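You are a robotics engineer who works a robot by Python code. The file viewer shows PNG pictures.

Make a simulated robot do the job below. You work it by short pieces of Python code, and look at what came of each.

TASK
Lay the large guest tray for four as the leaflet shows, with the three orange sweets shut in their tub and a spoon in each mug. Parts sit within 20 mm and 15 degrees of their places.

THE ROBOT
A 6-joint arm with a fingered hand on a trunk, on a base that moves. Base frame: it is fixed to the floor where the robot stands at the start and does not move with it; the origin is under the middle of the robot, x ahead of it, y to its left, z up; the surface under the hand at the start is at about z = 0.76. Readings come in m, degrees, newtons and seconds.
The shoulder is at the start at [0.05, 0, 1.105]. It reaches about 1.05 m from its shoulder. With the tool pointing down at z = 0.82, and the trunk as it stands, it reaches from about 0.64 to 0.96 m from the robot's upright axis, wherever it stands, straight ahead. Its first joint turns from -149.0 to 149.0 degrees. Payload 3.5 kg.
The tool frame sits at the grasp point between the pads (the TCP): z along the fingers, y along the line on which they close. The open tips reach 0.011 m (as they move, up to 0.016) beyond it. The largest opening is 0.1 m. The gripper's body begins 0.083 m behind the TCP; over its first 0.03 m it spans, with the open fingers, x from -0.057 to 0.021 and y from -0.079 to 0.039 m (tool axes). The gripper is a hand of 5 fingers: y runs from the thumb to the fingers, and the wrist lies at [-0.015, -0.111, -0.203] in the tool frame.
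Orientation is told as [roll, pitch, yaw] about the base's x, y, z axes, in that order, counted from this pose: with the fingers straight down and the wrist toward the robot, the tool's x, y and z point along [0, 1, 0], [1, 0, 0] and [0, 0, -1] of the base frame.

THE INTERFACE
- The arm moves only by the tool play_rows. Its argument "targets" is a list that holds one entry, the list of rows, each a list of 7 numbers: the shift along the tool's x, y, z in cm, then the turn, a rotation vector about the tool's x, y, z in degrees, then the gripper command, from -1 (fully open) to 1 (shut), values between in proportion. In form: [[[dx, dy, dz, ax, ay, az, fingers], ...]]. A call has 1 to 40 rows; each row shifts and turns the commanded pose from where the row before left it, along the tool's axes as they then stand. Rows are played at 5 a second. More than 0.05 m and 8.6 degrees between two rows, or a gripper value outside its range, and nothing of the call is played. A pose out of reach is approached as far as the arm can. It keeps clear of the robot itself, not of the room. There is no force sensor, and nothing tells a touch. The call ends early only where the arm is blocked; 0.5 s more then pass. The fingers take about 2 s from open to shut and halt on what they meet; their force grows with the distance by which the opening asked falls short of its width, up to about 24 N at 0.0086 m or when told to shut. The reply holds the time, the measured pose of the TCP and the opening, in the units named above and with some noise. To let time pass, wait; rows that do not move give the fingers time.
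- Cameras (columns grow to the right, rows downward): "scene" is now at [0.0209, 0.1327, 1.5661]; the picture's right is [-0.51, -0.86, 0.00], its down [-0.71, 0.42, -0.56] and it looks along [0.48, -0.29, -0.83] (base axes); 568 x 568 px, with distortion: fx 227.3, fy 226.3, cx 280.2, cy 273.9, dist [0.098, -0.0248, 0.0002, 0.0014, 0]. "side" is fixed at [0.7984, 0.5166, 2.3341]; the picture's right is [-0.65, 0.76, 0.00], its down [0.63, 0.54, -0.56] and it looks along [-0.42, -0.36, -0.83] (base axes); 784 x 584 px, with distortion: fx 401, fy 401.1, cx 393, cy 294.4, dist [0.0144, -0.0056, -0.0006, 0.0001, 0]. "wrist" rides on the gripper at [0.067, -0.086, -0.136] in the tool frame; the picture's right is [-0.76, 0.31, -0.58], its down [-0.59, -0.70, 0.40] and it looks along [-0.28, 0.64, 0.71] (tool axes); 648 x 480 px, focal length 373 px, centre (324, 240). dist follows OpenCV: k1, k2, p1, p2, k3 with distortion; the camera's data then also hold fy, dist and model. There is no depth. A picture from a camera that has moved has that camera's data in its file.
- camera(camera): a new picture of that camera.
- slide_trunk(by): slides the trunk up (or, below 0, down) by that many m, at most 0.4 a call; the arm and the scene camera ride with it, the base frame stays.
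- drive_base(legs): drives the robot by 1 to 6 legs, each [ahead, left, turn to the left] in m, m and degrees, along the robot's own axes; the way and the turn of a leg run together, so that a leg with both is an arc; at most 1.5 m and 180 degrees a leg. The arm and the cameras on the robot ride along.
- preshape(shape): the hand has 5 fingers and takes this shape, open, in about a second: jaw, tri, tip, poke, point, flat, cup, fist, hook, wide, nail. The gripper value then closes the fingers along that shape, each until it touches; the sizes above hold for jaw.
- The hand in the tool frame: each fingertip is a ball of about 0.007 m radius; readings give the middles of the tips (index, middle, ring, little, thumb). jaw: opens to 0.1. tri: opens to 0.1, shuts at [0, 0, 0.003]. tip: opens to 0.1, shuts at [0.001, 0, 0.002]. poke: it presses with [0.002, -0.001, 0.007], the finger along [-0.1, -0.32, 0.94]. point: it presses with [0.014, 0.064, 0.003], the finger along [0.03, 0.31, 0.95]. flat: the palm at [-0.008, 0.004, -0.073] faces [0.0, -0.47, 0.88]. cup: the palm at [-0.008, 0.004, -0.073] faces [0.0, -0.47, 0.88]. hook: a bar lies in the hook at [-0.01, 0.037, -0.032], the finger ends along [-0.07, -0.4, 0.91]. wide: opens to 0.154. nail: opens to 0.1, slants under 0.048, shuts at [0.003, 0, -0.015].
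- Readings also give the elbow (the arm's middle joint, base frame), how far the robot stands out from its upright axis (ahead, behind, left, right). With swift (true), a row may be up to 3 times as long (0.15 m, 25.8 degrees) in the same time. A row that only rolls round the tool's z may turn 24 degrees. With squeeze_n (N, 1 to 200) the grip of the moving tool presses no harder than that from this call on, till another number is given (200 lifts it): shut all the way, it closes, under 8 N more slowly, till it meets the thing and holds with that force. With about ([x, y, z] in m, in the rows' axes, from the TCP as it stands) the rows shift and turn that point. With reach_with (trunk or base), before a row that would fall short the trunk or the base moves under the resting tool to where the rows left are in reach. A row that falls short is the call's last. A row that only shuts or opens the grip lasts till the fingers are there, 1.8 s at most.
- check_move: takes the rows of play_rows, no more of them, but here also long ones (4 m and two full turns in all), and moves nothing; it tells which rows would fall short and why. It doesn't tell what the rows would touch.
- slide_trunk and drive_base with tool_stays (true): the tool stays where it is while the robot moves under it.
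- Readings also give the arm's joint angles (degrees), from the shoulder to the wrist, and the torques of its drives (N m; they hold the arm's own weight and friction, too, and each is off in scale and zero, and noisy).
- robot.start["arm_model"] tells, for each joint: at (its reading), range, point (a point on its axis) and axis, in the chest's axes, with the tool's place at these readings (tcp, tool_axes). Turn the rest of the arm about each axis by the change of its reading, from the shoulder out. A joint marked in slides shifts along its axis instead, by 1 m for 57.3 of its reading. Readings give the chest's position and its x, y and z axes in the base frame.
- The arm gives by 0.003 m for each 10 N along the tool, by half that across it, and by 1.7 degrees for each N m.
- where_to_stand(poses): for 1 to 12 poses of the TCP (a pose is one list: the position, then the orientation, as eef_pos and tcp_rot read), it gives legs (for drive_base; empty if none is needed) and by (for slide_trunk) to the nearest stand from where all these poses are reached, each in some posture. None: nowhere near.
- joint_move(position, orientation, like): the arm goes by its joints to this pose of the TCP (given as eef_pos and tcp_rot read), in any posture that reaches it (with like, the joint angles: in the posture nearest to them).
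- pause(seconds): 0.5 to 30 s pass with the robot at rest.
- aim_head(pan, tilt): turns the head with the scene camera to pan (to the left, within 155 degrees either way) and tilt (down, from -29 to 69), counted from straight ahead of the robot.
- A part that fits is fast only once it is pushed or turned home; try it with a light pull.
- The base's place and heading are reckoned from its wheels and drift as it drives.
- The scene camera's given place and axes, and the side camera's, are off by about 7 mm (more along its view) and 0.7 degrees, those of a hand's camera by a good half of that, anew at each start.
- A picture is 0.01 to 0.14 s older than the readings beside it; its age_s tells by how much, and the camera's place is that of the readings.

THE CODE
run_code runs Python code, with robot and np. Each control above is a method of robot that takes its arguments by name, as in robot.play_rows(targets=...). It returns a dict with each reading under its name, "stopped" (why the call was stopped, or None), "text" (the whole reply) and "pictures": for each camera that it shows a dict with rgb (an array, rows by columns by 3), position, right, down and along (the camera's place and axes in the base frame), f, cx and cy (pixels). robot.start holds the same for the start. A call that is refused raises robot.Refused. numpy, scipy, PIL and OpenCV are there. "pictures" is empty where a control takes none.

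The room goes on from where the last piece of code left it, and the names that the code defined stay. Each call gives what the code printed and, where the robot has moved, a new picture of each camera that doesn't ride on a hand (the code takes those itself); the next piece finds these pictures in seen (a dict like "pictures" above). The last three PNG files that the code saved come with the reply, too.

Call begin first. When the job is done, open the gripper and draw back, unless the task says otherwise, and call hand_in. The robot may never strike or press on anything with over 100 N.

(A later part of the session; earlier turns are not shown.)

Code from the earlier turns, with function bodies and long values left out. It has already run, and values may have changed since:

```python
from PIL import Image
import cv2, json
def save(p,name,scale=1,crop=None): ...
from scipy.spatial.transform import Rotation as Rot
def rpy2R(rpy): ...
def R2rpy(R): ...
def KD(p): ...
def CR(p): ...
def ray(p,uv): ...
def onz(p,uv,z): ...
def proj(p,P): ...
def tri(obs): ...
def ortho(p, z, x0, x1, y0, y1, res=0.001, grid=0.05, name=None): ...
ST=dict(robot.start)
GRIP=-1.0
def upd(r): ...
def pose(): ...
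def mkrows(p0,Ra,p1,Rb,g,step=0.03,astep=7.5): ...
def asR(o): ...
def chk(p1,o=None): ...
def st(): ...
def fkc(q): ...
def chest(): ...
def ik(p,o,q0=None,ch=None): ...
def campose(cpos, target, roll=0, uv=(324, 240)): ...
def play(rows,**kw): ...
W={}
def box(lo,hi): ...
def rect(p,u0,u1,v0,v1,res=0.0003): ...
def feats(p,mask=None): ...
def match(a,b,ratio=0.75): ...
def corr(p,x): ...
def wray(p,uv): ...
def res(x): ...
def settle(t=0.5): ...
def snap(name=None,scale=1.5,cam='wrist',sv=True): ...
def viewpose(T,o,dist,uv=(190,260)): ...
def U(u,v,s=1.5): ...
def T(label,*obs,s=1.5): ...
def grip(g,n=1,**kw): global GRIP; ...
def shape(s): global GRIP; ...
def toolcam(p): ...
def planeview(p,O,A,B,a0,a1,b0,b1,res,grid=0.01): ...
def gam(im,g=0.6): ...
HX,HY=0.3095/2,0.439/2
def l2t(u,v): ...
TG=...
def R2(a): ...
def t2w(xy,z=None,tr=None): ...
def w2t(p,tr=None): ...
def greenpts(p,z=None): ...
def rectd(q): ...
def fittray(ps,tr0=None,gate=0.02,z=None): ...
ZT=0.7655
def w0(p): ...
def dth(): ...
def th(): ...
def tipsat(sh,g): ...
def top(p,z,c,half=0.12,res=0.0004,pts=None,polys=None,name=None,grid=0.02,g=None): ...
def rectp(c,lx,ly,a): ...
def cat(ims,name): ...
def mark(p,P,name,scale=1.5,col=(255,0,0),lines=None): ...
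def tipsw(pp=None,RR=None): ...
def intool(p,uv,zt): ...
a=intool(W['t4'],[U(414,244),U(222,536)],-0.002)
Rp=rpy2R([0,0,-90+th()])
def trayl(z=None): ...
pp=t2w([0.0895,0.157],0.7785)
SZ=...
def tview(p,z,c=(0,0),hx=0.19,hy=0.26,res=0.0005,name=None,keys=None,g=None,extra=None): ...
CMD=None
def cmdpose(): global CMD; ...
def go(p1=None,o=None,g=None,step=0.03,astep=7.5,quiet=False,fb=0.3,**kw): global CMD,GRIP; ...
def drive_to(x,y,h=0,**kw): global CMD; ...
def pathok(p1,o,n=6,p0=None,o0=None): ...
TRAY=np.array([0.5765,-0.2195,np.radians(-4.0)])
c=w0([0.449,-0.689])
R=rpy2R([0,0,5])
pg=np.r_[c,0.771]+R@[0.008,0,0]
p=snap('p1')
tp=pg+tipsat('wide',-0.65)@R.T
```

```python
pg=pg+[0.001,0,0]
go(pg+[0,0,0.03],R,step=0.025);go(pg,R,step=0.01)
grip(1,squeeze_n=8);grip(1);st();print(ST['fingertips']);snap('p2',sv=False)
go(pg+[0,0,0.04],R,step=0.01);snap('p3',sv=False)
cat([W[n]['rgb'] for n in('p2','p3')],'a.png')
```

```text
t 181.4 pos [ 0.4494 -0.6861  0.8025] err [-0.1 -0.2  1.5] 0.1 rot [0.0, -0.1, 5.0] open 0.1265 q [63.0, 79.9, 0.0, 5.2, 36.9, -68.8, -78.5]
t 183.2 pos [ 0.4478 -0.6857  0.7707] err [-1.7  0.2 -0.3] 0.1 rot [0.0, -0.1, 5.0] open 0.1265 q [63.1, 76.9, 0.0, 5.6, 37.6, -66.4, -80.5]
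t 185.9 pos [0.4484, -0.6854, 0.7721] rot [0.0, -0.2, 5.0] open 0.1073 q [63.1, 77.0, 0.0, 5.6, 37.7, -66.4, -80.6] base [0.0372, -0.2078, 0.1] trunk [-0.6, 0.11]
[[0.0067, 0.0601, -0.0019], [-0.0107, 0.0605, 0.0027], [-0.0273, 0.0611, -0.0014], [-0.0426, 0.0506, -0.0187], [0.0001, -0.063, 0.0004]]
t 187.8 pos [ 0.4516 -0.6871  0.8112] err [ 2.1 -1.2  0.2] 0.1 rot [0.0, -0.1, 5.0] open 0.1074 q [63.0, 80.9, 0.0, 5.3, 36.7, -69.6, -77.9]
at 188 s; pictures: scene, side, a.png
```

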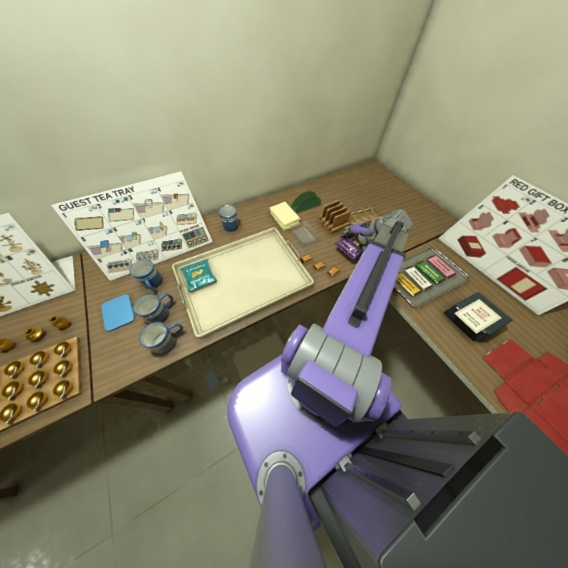

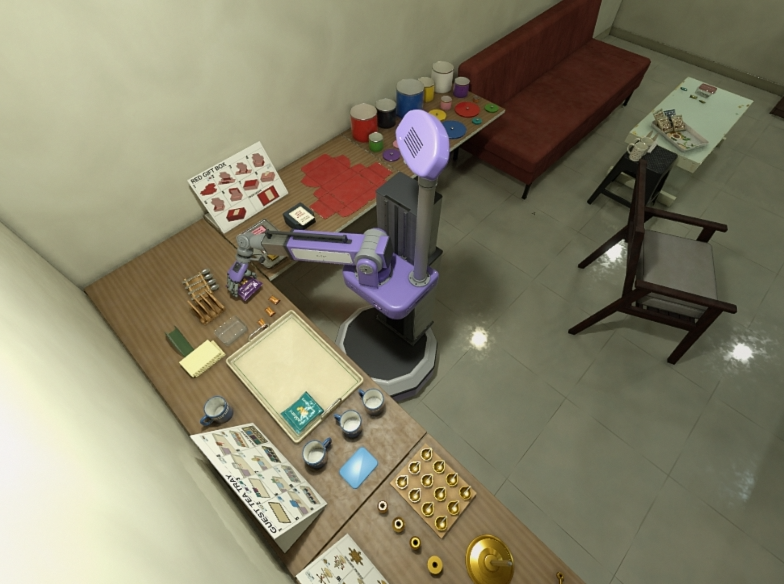

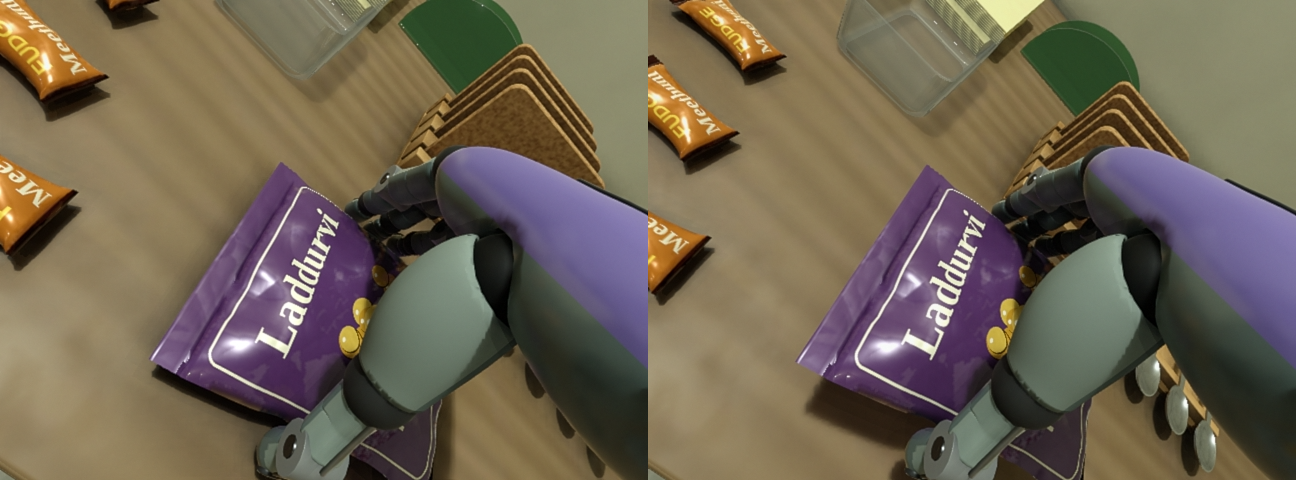

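```python
Rp=rpy2R([0,0,-90+th()])
w1=[0.45,-0.69,0.88];w2=[0.59,-0.5,0.89];w3=t2w([0.09,0.024],0.85)
print(pathok(w2,[0,0,-35],p0=w1,o0=R),pathok(w3,Rp,p0=w2,o0=[0,0,-35]))
go(w1,R,step=0.015);go(w2,[0,0,-35],step=0.02,astep=4);go(w3,Rp,step=0.02,astep=4)
go(t2w([0.09,0.024],0.82),Rp,step=0.015);p=snap('p4');fittray(p)
```

```text
([0.0, 0.0, 0.0, 0.19, 0.83, 0.88], array([ 31.,  89.,   0.,   0.,  -3., -53.,   5.])) ([1.57, 1.12, 0.0, 0.0, 0.0, 0.0], array([-12.,  85.,   0.,   6., -36., -95., 106.]))
t 189.7 pos [ 0.4501 -0.6892  0.8801] err [0.1 0.8 0.1] 0.1 rot [0.0, -0.1, 5.0] open 0.1074 q [63.2, 87.8, 0.0, 5.0, 35.4, -75.2, -73.8]
time: 191.9
eef_pos: [0.5387, -0.5717, 0.8863]
tcp_rot: [0.1, 0.3, -19.8]
opening: 0.1078
shape: wide
fingertips: [[0.0063, 0.0594, -0.0019], [-0.0106, 0.0587, 0.0032], [-0.027, 0.0604, -0.0022], [-0.0436, 0.0509, -0.019], [0.0006, -0.0627, -0.0003]]
joint angles: [44.6, 88.2, 0.0, 0.2, 17.9, -55.4,
t 192.4 pos [ 0.5386 -0.5717  0.8863] err [-51.4 -71.7  -3.7] 15.3 rot [0.1, 0.3, -19.7] open 0.1078 q [44.7, 88.2, 0.0, 0.2, 18.0, -55.4, -30.9]
time: 192.8
eef_pos: [0.5402, -0.57, 0.8845]
tcp_rot: [0.2, 0.2, -20.3]
opening: 0.1077
shape: wide
fingertips: [[0.0063, 0.0594, -0.0019], [-0.0106, 0.0587, 0.0032], [-0.027, 0.0604, -0.0022], [-0.0436, 0.0509, -0.019], [0.0006, -0.0627, -0.0003]]
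joint angles: [44.3, 88.2, 0.0, 0.2, 17.5, -55.1, -
t 193.3 pos [ 0.5401 -0.5701  0.8845] err [-127.9 -368.3   34.5] 73.7 rot [0.2, 0.2, -20.3] open 0.1078 q [44.3, 88.2, 0.0, 0.2, 17.5, -55.1, -30.0]
time: 193.8
eef_pos: [0.5427, -0.5678, 0.8861]
tcp_rot: [0.3, 0.6, -20.9]
opening: 0.1078
shape: wide
fingertips: [[0.0063, 0.0594, -0.0019], [-0.0106, 0.0587, 0.0032], [-0.027, 0.0604, -0.0022], [-0.0436, 0.0509, -0.019], [0.0006, -0.0627, -0.0003]]
joint angles: [43.8, 88.2, 0.0, 0.2, 16.6, -55.4,
t 194.3 pos [ 0.5429 -0.5679  0.8862] err [-125.1 -366.1   66.2] 73.2 rot [0.3, 0.6, -20.8] open 0.1078 q [43.8, 88.2, 0.0, 0.3, 16.6, -55.4, -28.6]
tray [ 0.5774 -0.2196] -3.86 n back/front/left/right 376 0 0 1026 rms 0.74
at 194 s; pictures: scene, side, p4.png
```

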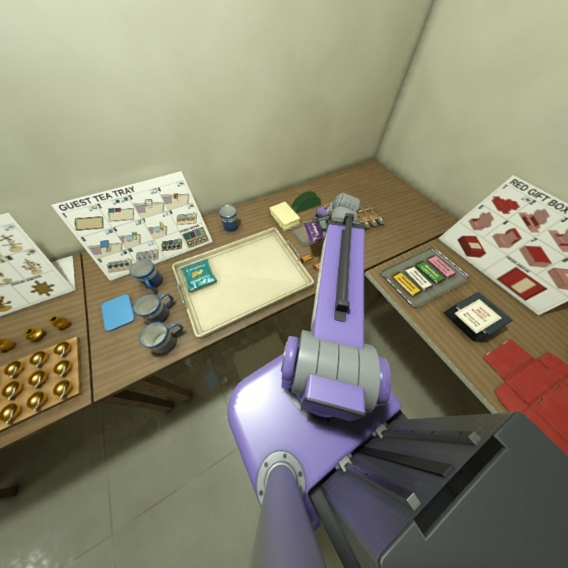

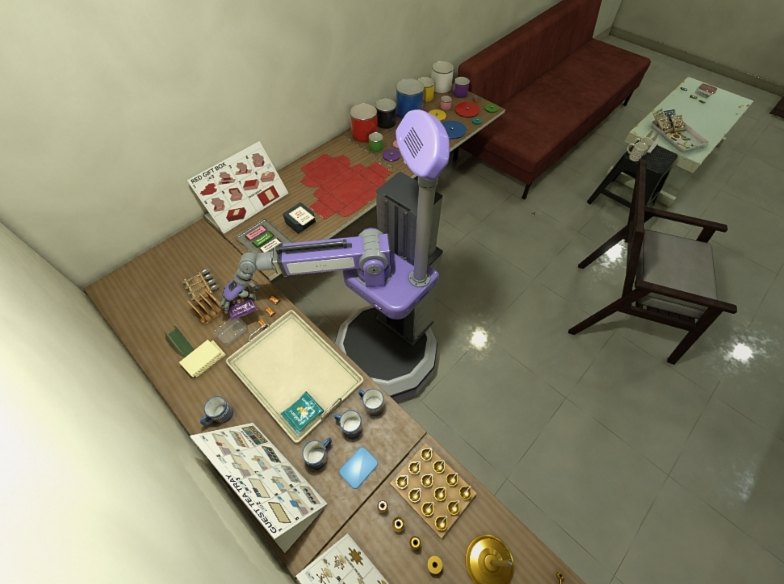

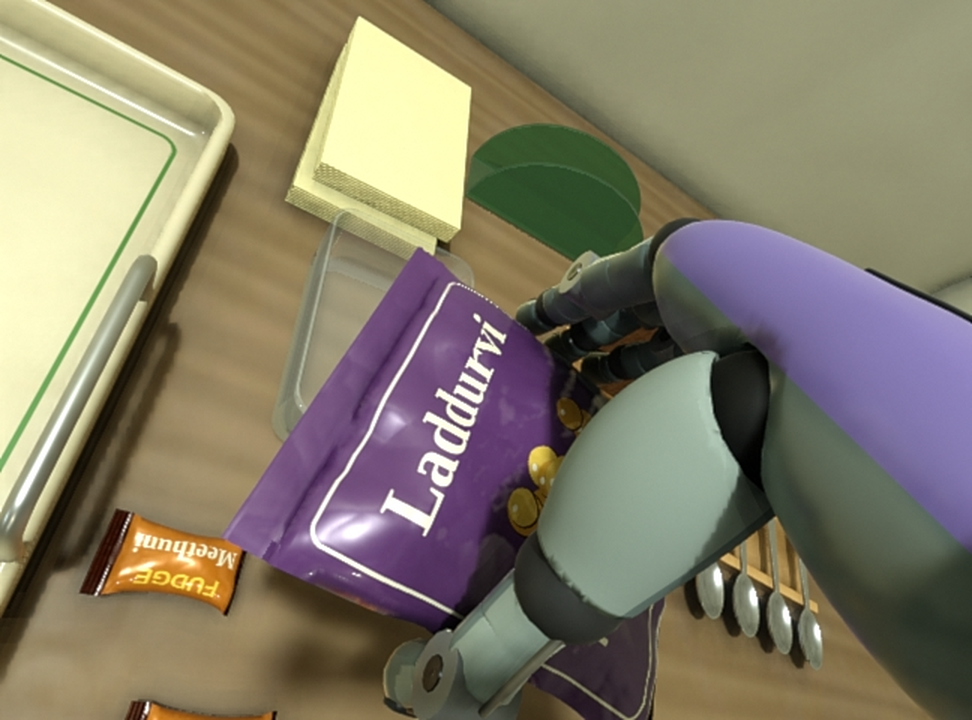

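```python
_go=go
def go(p1=None,o=None,force=False,**kw):
    pa,Ra=pose();p1_=pa if p1 is None else np.array(p1,float);o_=Ra if o is None else asR(o)
    n=int(np.clip(max(np.linalg.norm(p1_-pa)/0.04,np.degrees(Rot.from_matrix(Ra.T@o_).magnitude())/12),1,10))
    e,q=pathok(p1_,o_,n)
    if max(e)>0.12 and not force: raise RuntimeError('path not reachable %s %s'%(e,q))
    r=_go(p1,o,**kw)
    if (r.get('stopped') or 'short' in r['text']) and not force: raise RuntimeError('fell short: '+r['text'][-400:]+str(r.get('stopped')))
    return r
go([0.65,-0.5,0.89],[0,0,-35],step=0.02,astep=4);go(w3,Rp,step=0.02,astep=4)
go(t2w([0.09,0.024],0.82),Rp,step=0.015);p=snap('p4');fittray(p)
a=intool(p,[U(420,248),U(223,538)],0.001);print(a,np.linalg.norm(a[0]-a[1]))
```

```text
t 197.5 pos [ 0.6491 -0.5027  0.8868] err [-0.9 -2.7 -3.2] 0.2 rot [-0.2, 0.0, -35.0] open 0.1078 q [27.4, 88.4, 0.0, 2.5, -5.8, -51.8, 9.4]
t 201.7 pos [ 0.6679 -0.2019  0.8497] err [-0.1 -0.1 -0.3] 0.1 rot [0.0, -0.1, -94.0] open 0.1082 q [-11.8, 84.9, 0.0, 6.2, -35.7, -95.1, 105.6]
t 203.0 pos [ 0.6667 -0.2007  0.8174] err [-1.3  1.1 -2.6] 0.1 rot [-0.1, -0.1, -94.0] open 0.1082 q [-11.9, 81.8, 0.0, 6.4, -35.6, -92.7, 107.5]
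tray [ 0.5771 -0.2258] -3.94 n back/front/left/right 823 108 0 17 rms 0.97
[[ 0.0544  0.0527  0.001 ]
 [ 0.0556 -0.0586  0.001 ]] 0.11136773545034885
at 203 s; pictures: scene, side, p4.png
```

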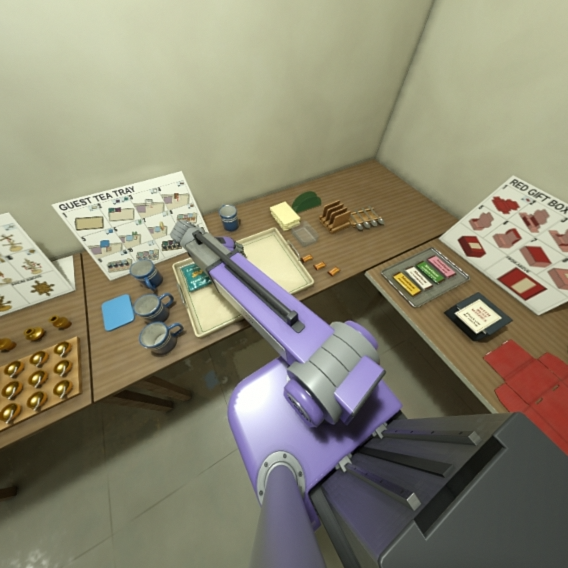

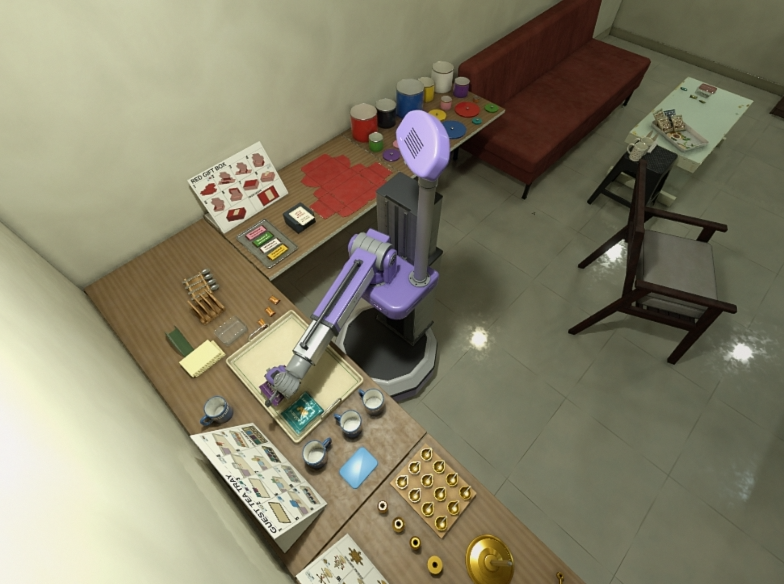

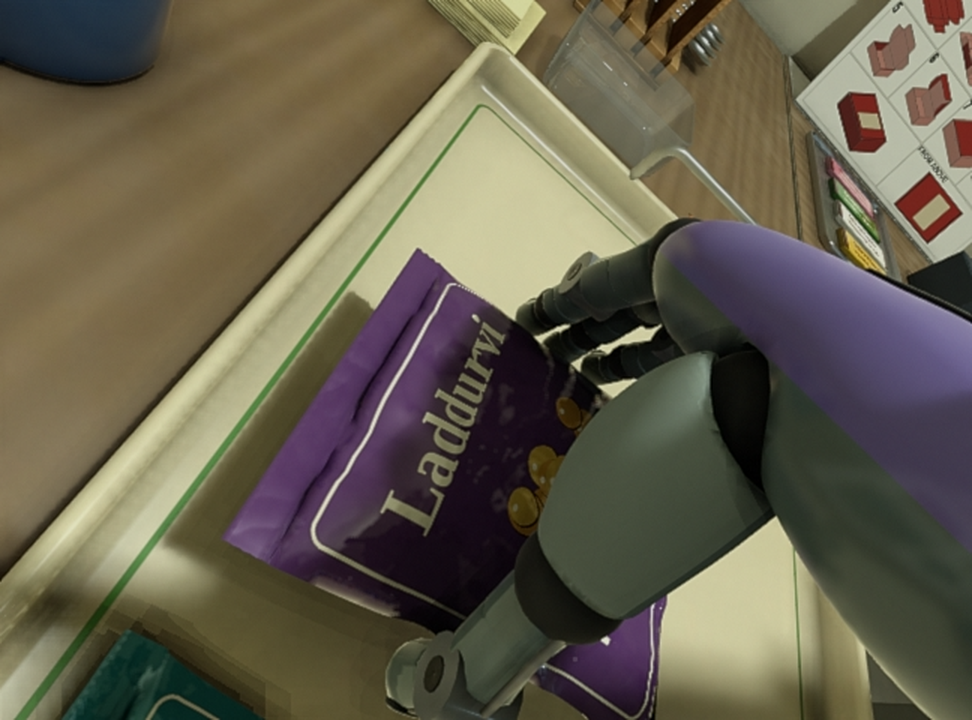

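```python
print(w2t(onz(p,U(131,631),0.778)))
go(t2w([0.09,0.024],0.7795),Rp,step=0.008)
go(t2w([0.09,0.0375],0.779),Rp,step=0.004);snap('p5',sv=False)
grip(-0.5);print(ST['opening'],ST['fingertips'])
go(t2w([0.09,0.0375],0.83),Rp,step=0.01)
VIEW1=lambda: (t2w([0.05,0.02],0.97),[0,10,-50])
go(*VIEW1());p=snap('p6',sv=False);fittray(p);tview(p,0.778,name='b.png');
```

```text
[0.1472 0.1032]
t 205.0 pos [ 0.6696 -0.2019  0.7792] err [ 1.6 -0.1 -0.3] 0.1 rot [0.0, -0.1, -94.0] open 0.1084 q [-11.7, 78.1, 0.0, 6.8, -35.6, -89.6, 109.5]
t 206.7 pos [ 0.67   -0.1886  0.7765] err [ 1.1 -0.2 -2.5] 0.1 rot [0.0, -0.1, -94.0] open 0.1084 q [-13.0, 78.2, 0.0, 7.0, -35.4, -90.3, 110.5]
0.1158 [[0.0067, 0.0629, -0.0056], [-0.0106, 0.065, -0.001], [-0.0277, 0.0651, -0.0039], [-0.0434, 0.0612, -0.0258], [0.0003, -0.0663, -0.001]]
t 210.8 pos [ 0.6699 -0.189   0.8308] err [ 1.  -0.6  0.8] 0.1 rot [-0.1, -0.1, -94.0] open 0.1158 q [-12.9, 83.1, 0.0, 6.5, -35.5, -94.3, 107.6]
t 213.2 pos [ 0.6271 -0.2034  0.969 ] err [-0.7 -0.4 -1. ] 0.4 rot [-0.1, 9.7, -50.2] open 0.1158 q [-6.4, 99.8, 0.0, 0.6, -22.5, -84.3, 55.4]
tray [ 0.5766 -0.2305] -3.98 n back/front/left/right 626 153 0 6 rms 0.81
at 213 s; pictures: scene, side, b.png
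```

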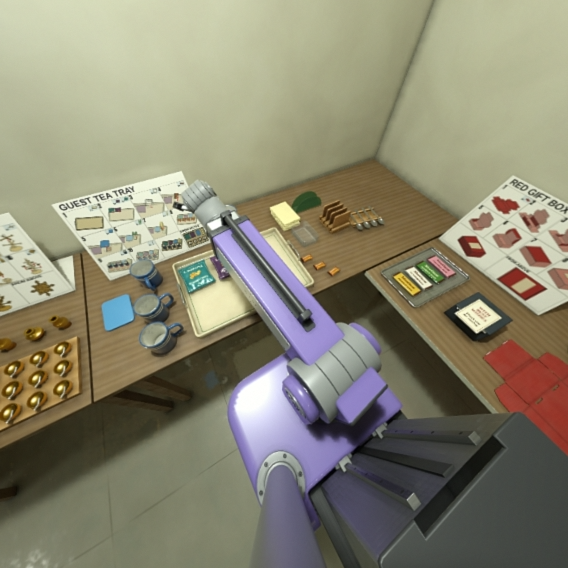

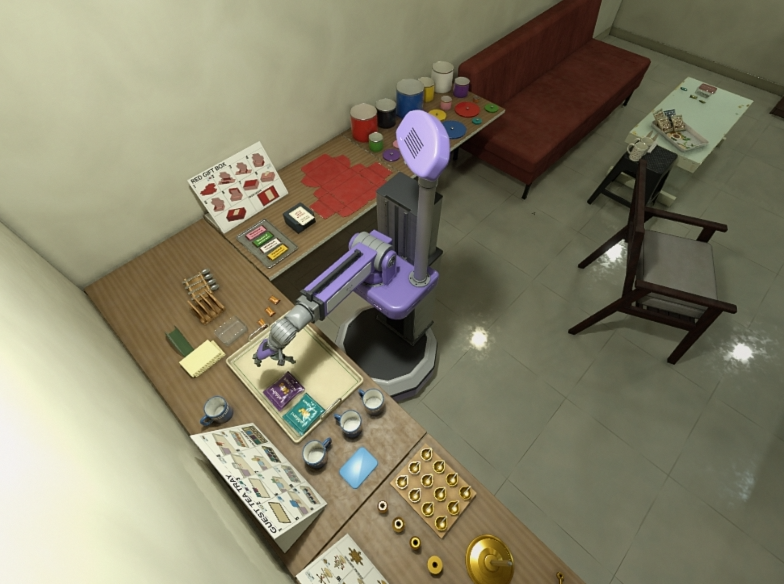

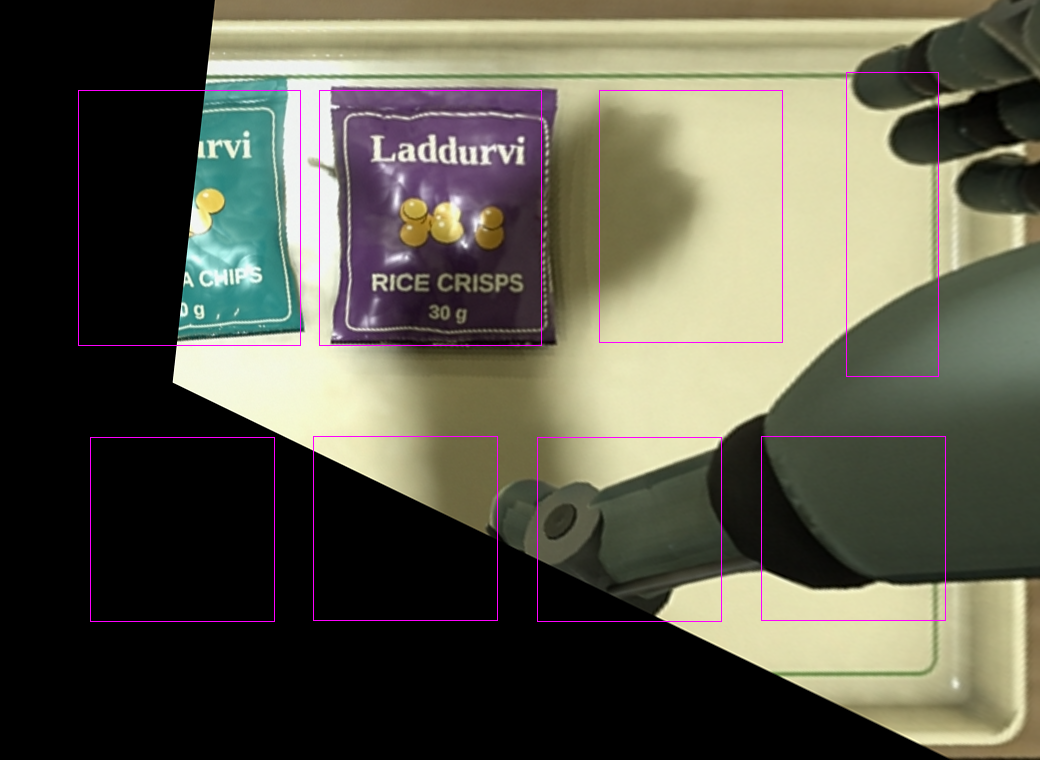

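```python
shape('jaw')
go(t2w([0.082,-0.095],0.84),Rp);go(t2w([0.082,-0.095],0.781),Rp,step=0.012)
go(t2w([0.082,-0.079],0.781),Rp,step=0.004);go(t2w([0.082,-0.09],0.783),Rp,step=0.01);go(t2w([0.082,-0.09],0.9),Rp)
go(t2w([0.06,0.06],1.0),[0,15,-45]);p=snap('p7',sv=False);fittray(p);tview(p,0.778,name='b.png')
c=w0([0.628,-0.559])
go([0.66,-0.45,0.98],[0,5,-70]);go([c[0],c[1],0.95],[0,0,-91]);p=snap('u0')
cat([top(W[n],0.805,c,half=0.09,res=0.0004,polys=[rectp(c,0.115,0.083,-1)],g=0.8) for n in('u0','p0','p1')],'a.png')
```

```text
t 216.3 pos [ 0.6527 -0.3206  0.8409] err [ 1.  -0.6  0.9] 0.2 rot [-0.2, 0.1, -94.0] open 0.0978 q [0.0, 83.8, 0.0, 4.7, -36.8, -87.5, 96.6]
t 218.3 pos [ 0.6497 -0.3213  0.7802] err [-2.  -1.3 -0.8] 0.3 rot [0.2, -0.2, -94.0] open 0.0978 q [-0.1, 77.7, 0.0, 5.0, -37.5, -82.4, 100.6]
t 220.1 pos [ 0.6521 -0.3039  0.7821] err [-0.7  0.1  1.1] 0.3 rot [0.2, -0.2, -94.0] open 0.0978 q [-1.7, 77.8, 0.0, 5.2, -37.3, -83.4, 101.8]
t 221.4 pos [ 0.6505 -0.314   0.7832] err [-1.5  1.   0.2] 0.3 rot [0.2, -0.2, -94.0] open 0.0978 q [-0.7, 77.9, 0.0, 5.1, -37.4, -82.9, 101.0]
t 223.2 pos [ 0.6512 -0.3165  0.8977] err [-0.8 -1.5 -2.3] 0.1 rot [-0.1, 0.0, -94.0] open 0.0978 q [-0.5, 89.6, 0.0, 4.4, -36.8, -92.4, 93.5]
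t 225.6 pos [ 0.6408 -0.1623  1.0014] err [0.3 1.5 1.4] 0.1 rot [0.0, 15.1, -45.0] open 0.0978 q [-8.4, 103.4, 0.0, 2.5, -17.3, -89.8, 51.1]
tray [ 0.5761 -0.2184] -3.85 n back/front/left/right 515 194 290 0 rms 0.79
t 229.3 pos [ 0.66   -0.4491  0.981 ] err [0.  0.9 1. ] 0.4 rot [0.0, 4.9, -70.4] open 0.0978 q [16.6, 99.1, 0.0, 4.5, -25.7, -79.9, 53.8]
t 231.2 pos [ 0.628  -0.5636  0.9493] err [-0.6  0.8 -0.7] 0.3 rot [0.2, 0.2, -90.9] open 0.0978 q [24.8, 94.8, 0.0, 6.0, -33.7, -79.6, 67.5]
at 231 s; pictures: scene, side, b.png, u0.png, a.png
```

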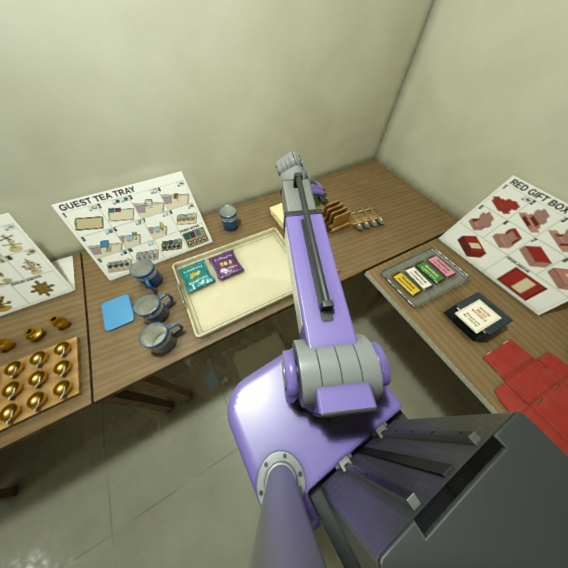

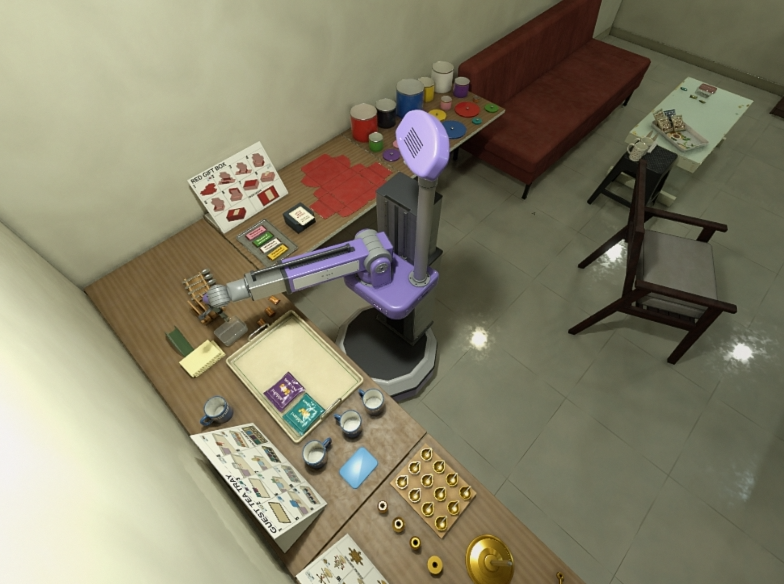

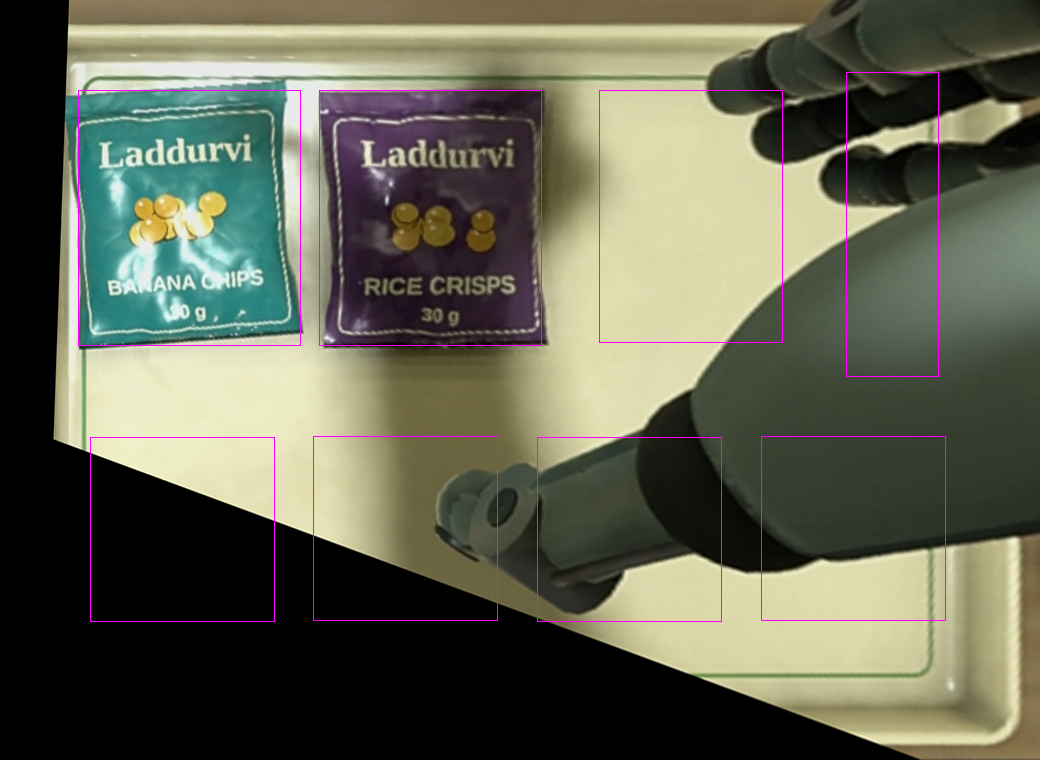

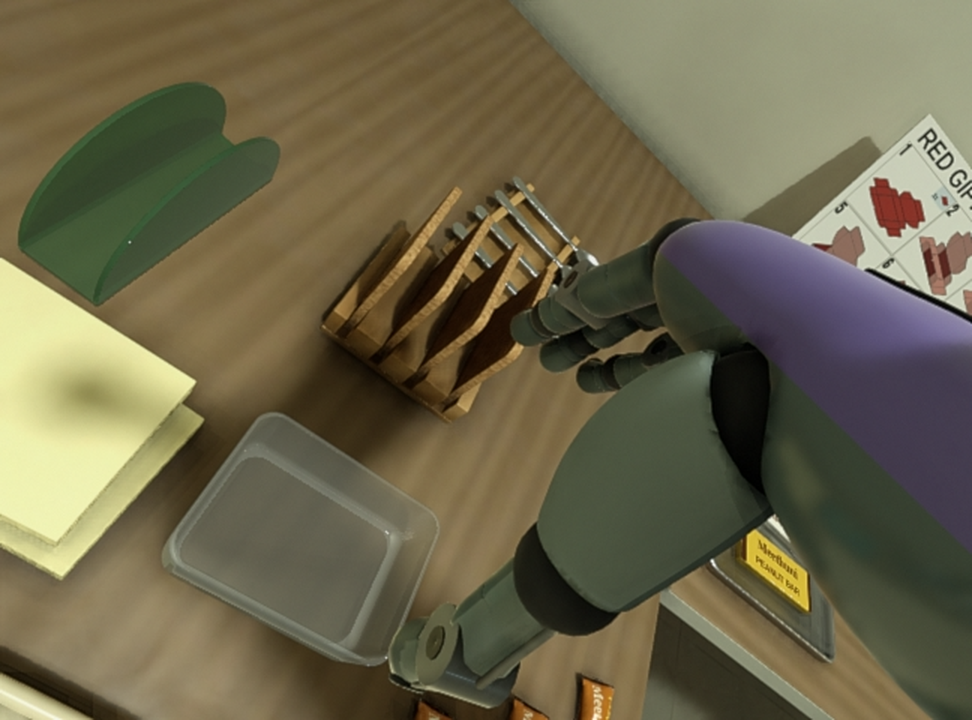

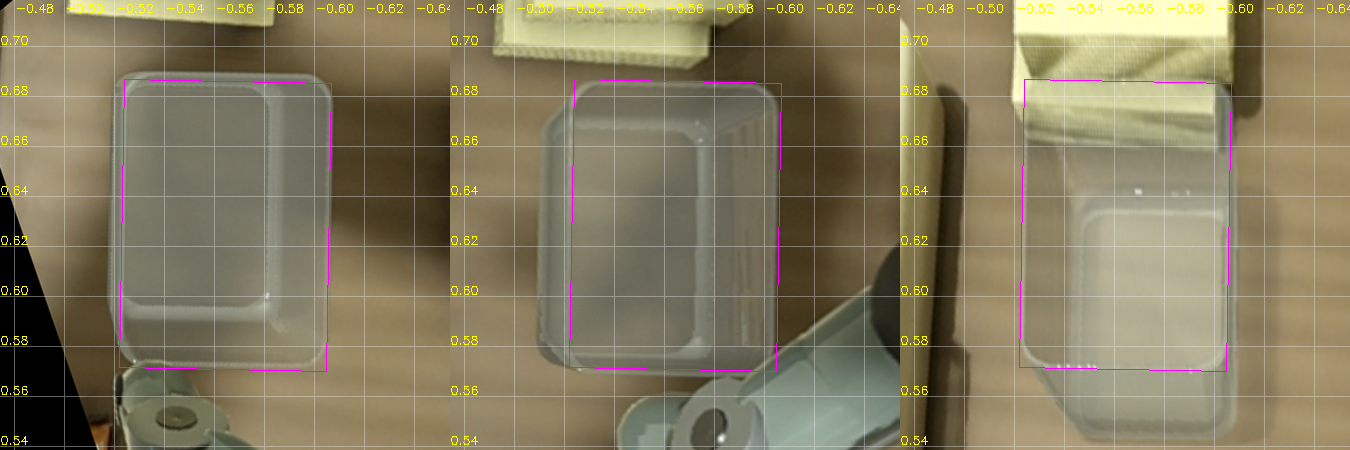

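```python
c=np.array([0.629,-0.5635]);R=rpy2R([0,0,-91]);pg=np.r_[c,0.792]+R@[0.006,0,0]
go(pg+[0,0,0.035],R,step=0.025);snap('u1',sv=False);go(pg,R,step=0.008)
grip(1,squeeze_n=8);grip(1);st();print(ST['fingertips']);snap('u2',sv=False)
go(pg+[0,0,0.03],R,step=0.01);snap('u3',sv=False)
cat([W[n]['rgb'] for n in('u2','u3')],'a.png')
```

```text
t 233.2 pos [ 0.6347 -0.5619  0.8277] err [-0.3  1.7  0.7] 0.3 rot [0.0, 0.1, -91.3] open 0.0978 q [24.4, 82.8, 0.0, 6.5, -35.8, -70.4, 75.3]
t 235.1 pos [ 0.6335 -0.5645  0.7898] err [-1.5 -0.9 -2.2] 0.3 rot [0.0, 0.1, -91.3] open 0.0978 q [24.5, 79.5, 0.0, 6.8, -36.5, -67.6, 77.4]
t 237.7 pos [0.6336, -0.5628, 0.792] rot [0.1, 0.2, -91.3] open 0.0827 q [24.5, 79.4, 0.0, 6.8, -36.5, -67.5, 77.4] base [0.0372, -0.2078, 0.1] trunk [-0.6, 0.11]
[[0.0056, 0.051, 0.0006], [-0.0108, 0.045, 0.0042], [-0.0285, 0.0463, 0.0005], [-0.0434, 0.0527, -0.0198], [0.0, -0.0474, 0.0039]]
t 239.5 pos [ 0.6352 -0.5629  0.8209] err [ 0.2  0.7 -1.1] 0.3 rot [0.1, 0.2, -90.8] open 0.0827 q [24.4, 82.3, 0.0, 6.5, -35.8, -69.7, 75.1]
at 240 s; pictures: scene, side, a.png
```

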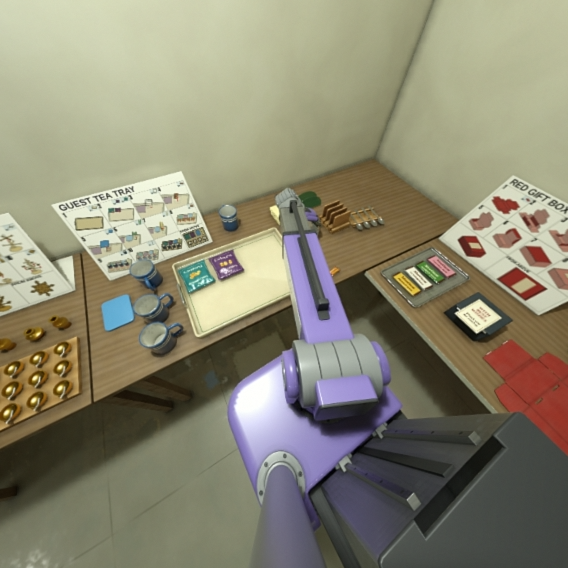

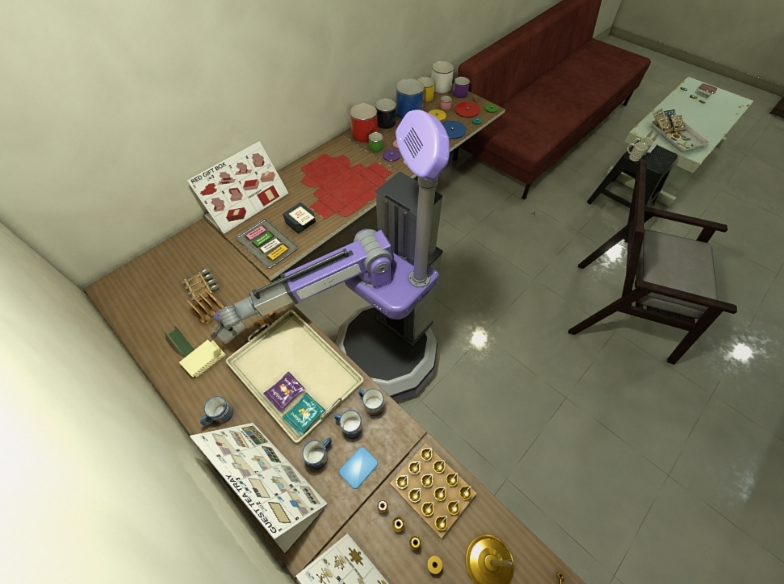

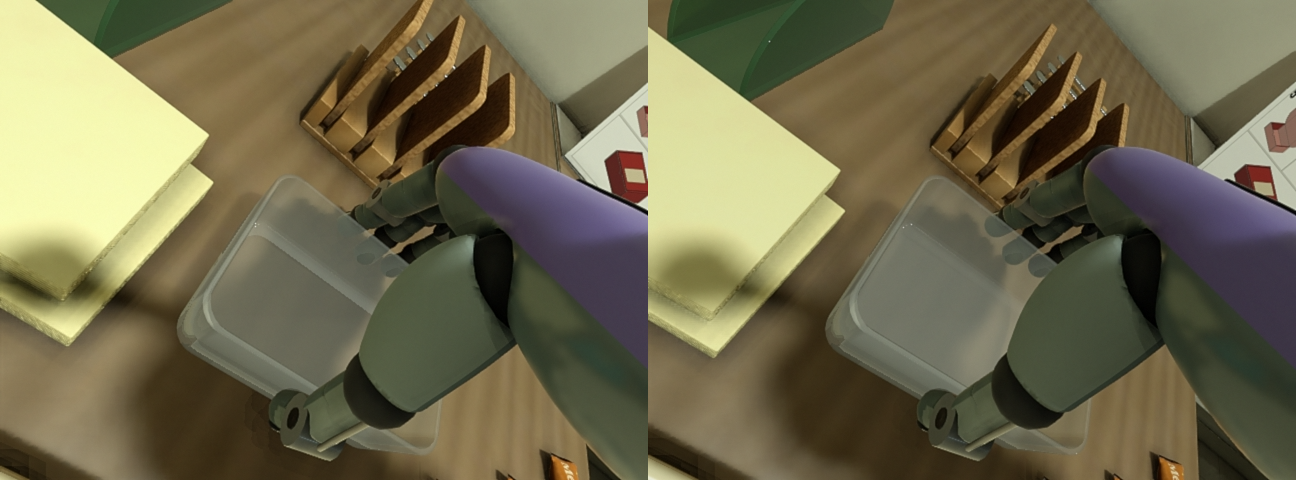

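```python
TRAY=np.array([0.5763,-0.219,np.radians(-3.9)])
go(pg+[0,0,0.095],R,step=0.02)
Rp=rpy2R([0,0,-90+th()]);pp=t2w(TG['tub']+[0.0055,0.0],0.798)
go(pp+[0,0,0.09],Rp,step=0.025);go(pp+[0,0,0.015],Rp,step=0.02);go(pp,Rp,step=0.005);snap('u4',sv=False)
grip(-0.95);print(ST['opening']);go(pp+[0,0,0.06],Rp,step=0.012)
go(t2w([0.07,-0.12],0.97),[0,10,-50]);p=snap('u5');fittray(p);tview(p,0.81,name='b.png',g=1.3);
```

```text
t 241.3 pos [ 0.636  -0.5636  0.8875] err [1.  0.  0.5] 0.3 rot [0.0, 0.2, -90.8] open 0.084 q [24.4, 88.6, 0.0, 6.2, -34.6, -74.9, 71.4]
t 244.6 pos [ 0.657  -0.3102  0.8868] err [-0.7 -0.1 -1.2] 0.3 rot [-0.2, -0.2, -93.8] open 0.0817 q [-1.2, 88.4, 0.0, 4.8, -37.1, -91.8, 94.7]
t 246.2 pos [ 0.656  -0.3096  0.8136] err [-1.7  0.5  0.6] 0.3 rot [-0.2, -0.2, -93.8] open 0.082 q [-1.2, 81.1, 0.0, 5.2, -37.2, -86.0, 99.2]
t 248.2 pos [ 0.659  -0.3101  0.7972] err [ 1.3 -0.  -0.8] 0.2 rot [-0.2, -0.1, -93.8] open 0.0827 q [-1.2, 79.6, 0.0, 5.4, -37.2, -84.7, 100.1]
0.0983
t 252.1 pos [ 0.6564 -0.311   0.8581] err [-1.3 -0.9  0.1] 0.1 rot [0.0, 0.1, -93.9] open 0.0983 q [-1.0, 85.5, 0.0, 4.8, -36.7, -89.2, 96.4]
t 254.4 pos [ 0.6377 -0.3421  0.9715] err [-0.3  1.4  1.5] 0.2 rot [0.0, 9.8, -50.0] open 0.0983 q [9.9, 99.7, 0.0, 1.6, -17.3, -78.7, 40.1]
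tray [ 0.5762 -0.2191] -3.83 n back/front/left/right 522 0 0 285 rms 0.79
at 254 s; pictures: scene, side, u5.png, b.png
```

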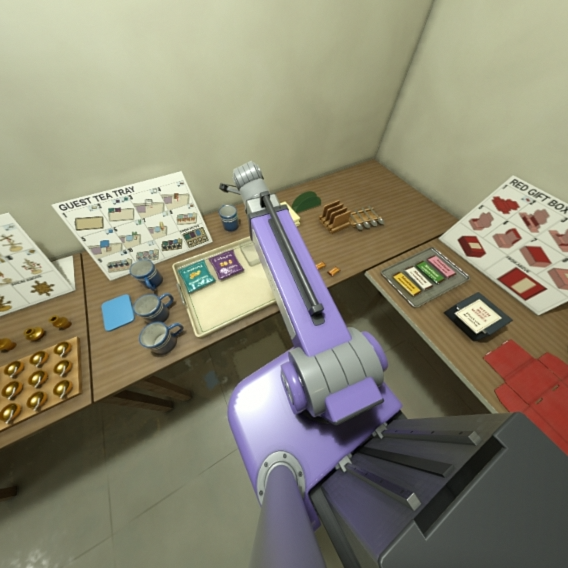

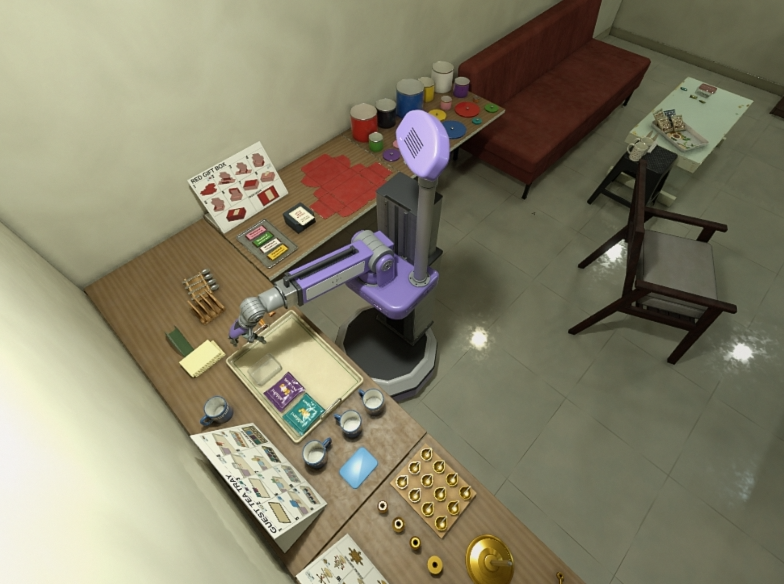

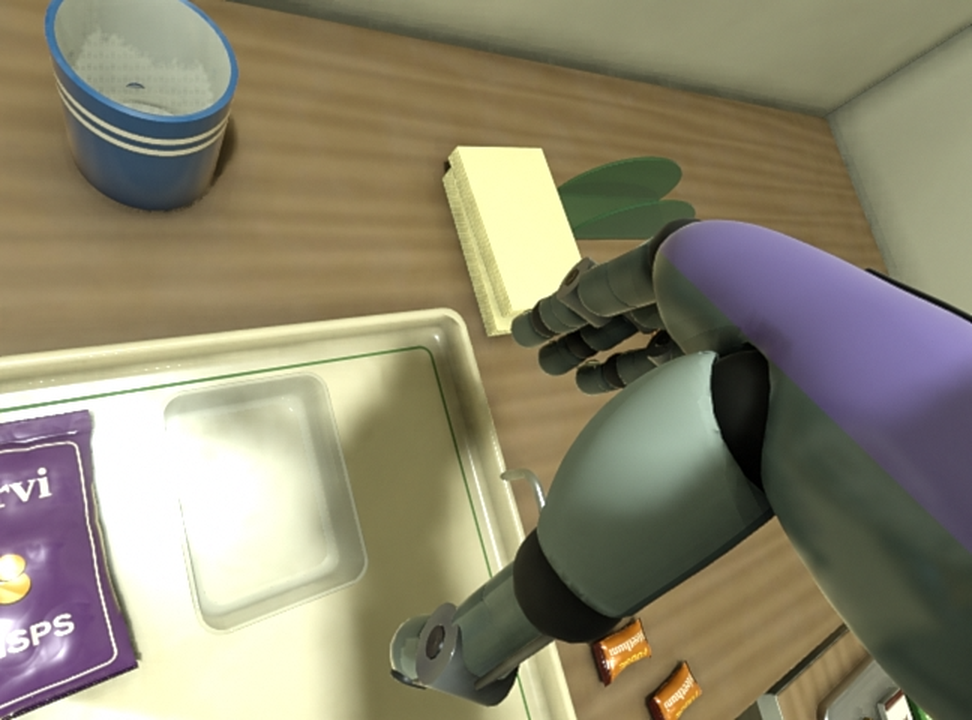

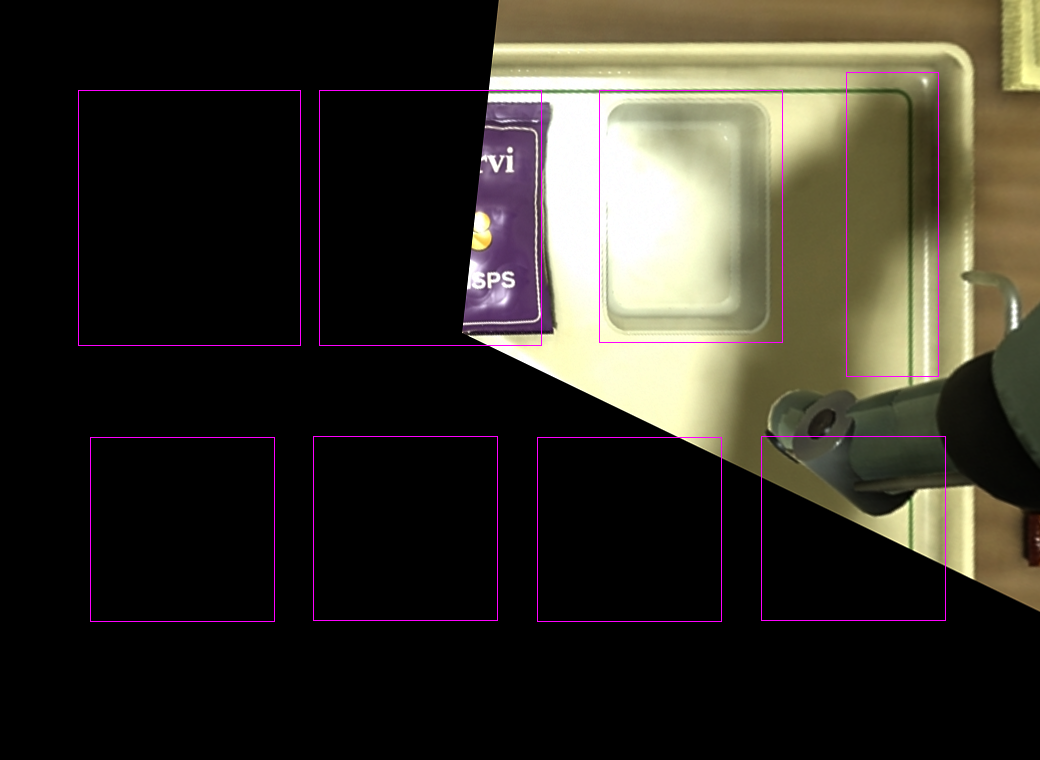

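```python
shape('tip')
drive_to(-0.03,-0.04,0.0)
go([0.56,-0.38,1.0],[0,15,-40],g=-0.1);p=snap('v0');tr=fittray(p)
go([0.46,-0.56,0.93],[0,10,-20]);p=snap('v1');fittray(p)
```

```text
t 257.6 pos [0.5691, -0.1735, 0.9703] rot [0.0, 9.7, -50.3] open 0.0998 q [10.0, 99.7, 0.0, 1.5, -17.3, -78.7, 40.1] base [-0.034, -0.0361, -1.0] trunk [-0.6, 0.11]
t 260.5 pos [ 0.5586 -0.3805  1.0015] err [-1.4 -0.5  1.5] 0.2 rot [0.1, 15.1, -39.9] open 0.0582 q [32.9, 101.7, 0.0, 6.7, -2.4, -79.9, 6.5]
tray [ 0.5746 -0.2159] -3.99 n back/front/left/right 640 177 0 561 rms 0.75
t 263.8 pos [ 0.4602 -0.5587  0.93  ] err [0.2 1.3 0. ] 0.3 rot [0.2, 10.2, -20.0] open 0.0582 q [53.9, 94.0, 0.0, 8.7, 15.7, -72.0, -36.2]
tray [ 0.575  -0.2159] -4.08 n back/front/left/right 170 0 0 1438 rms 0.76
at 264 s; pictures: scene, side, v0.png, v1.png
```

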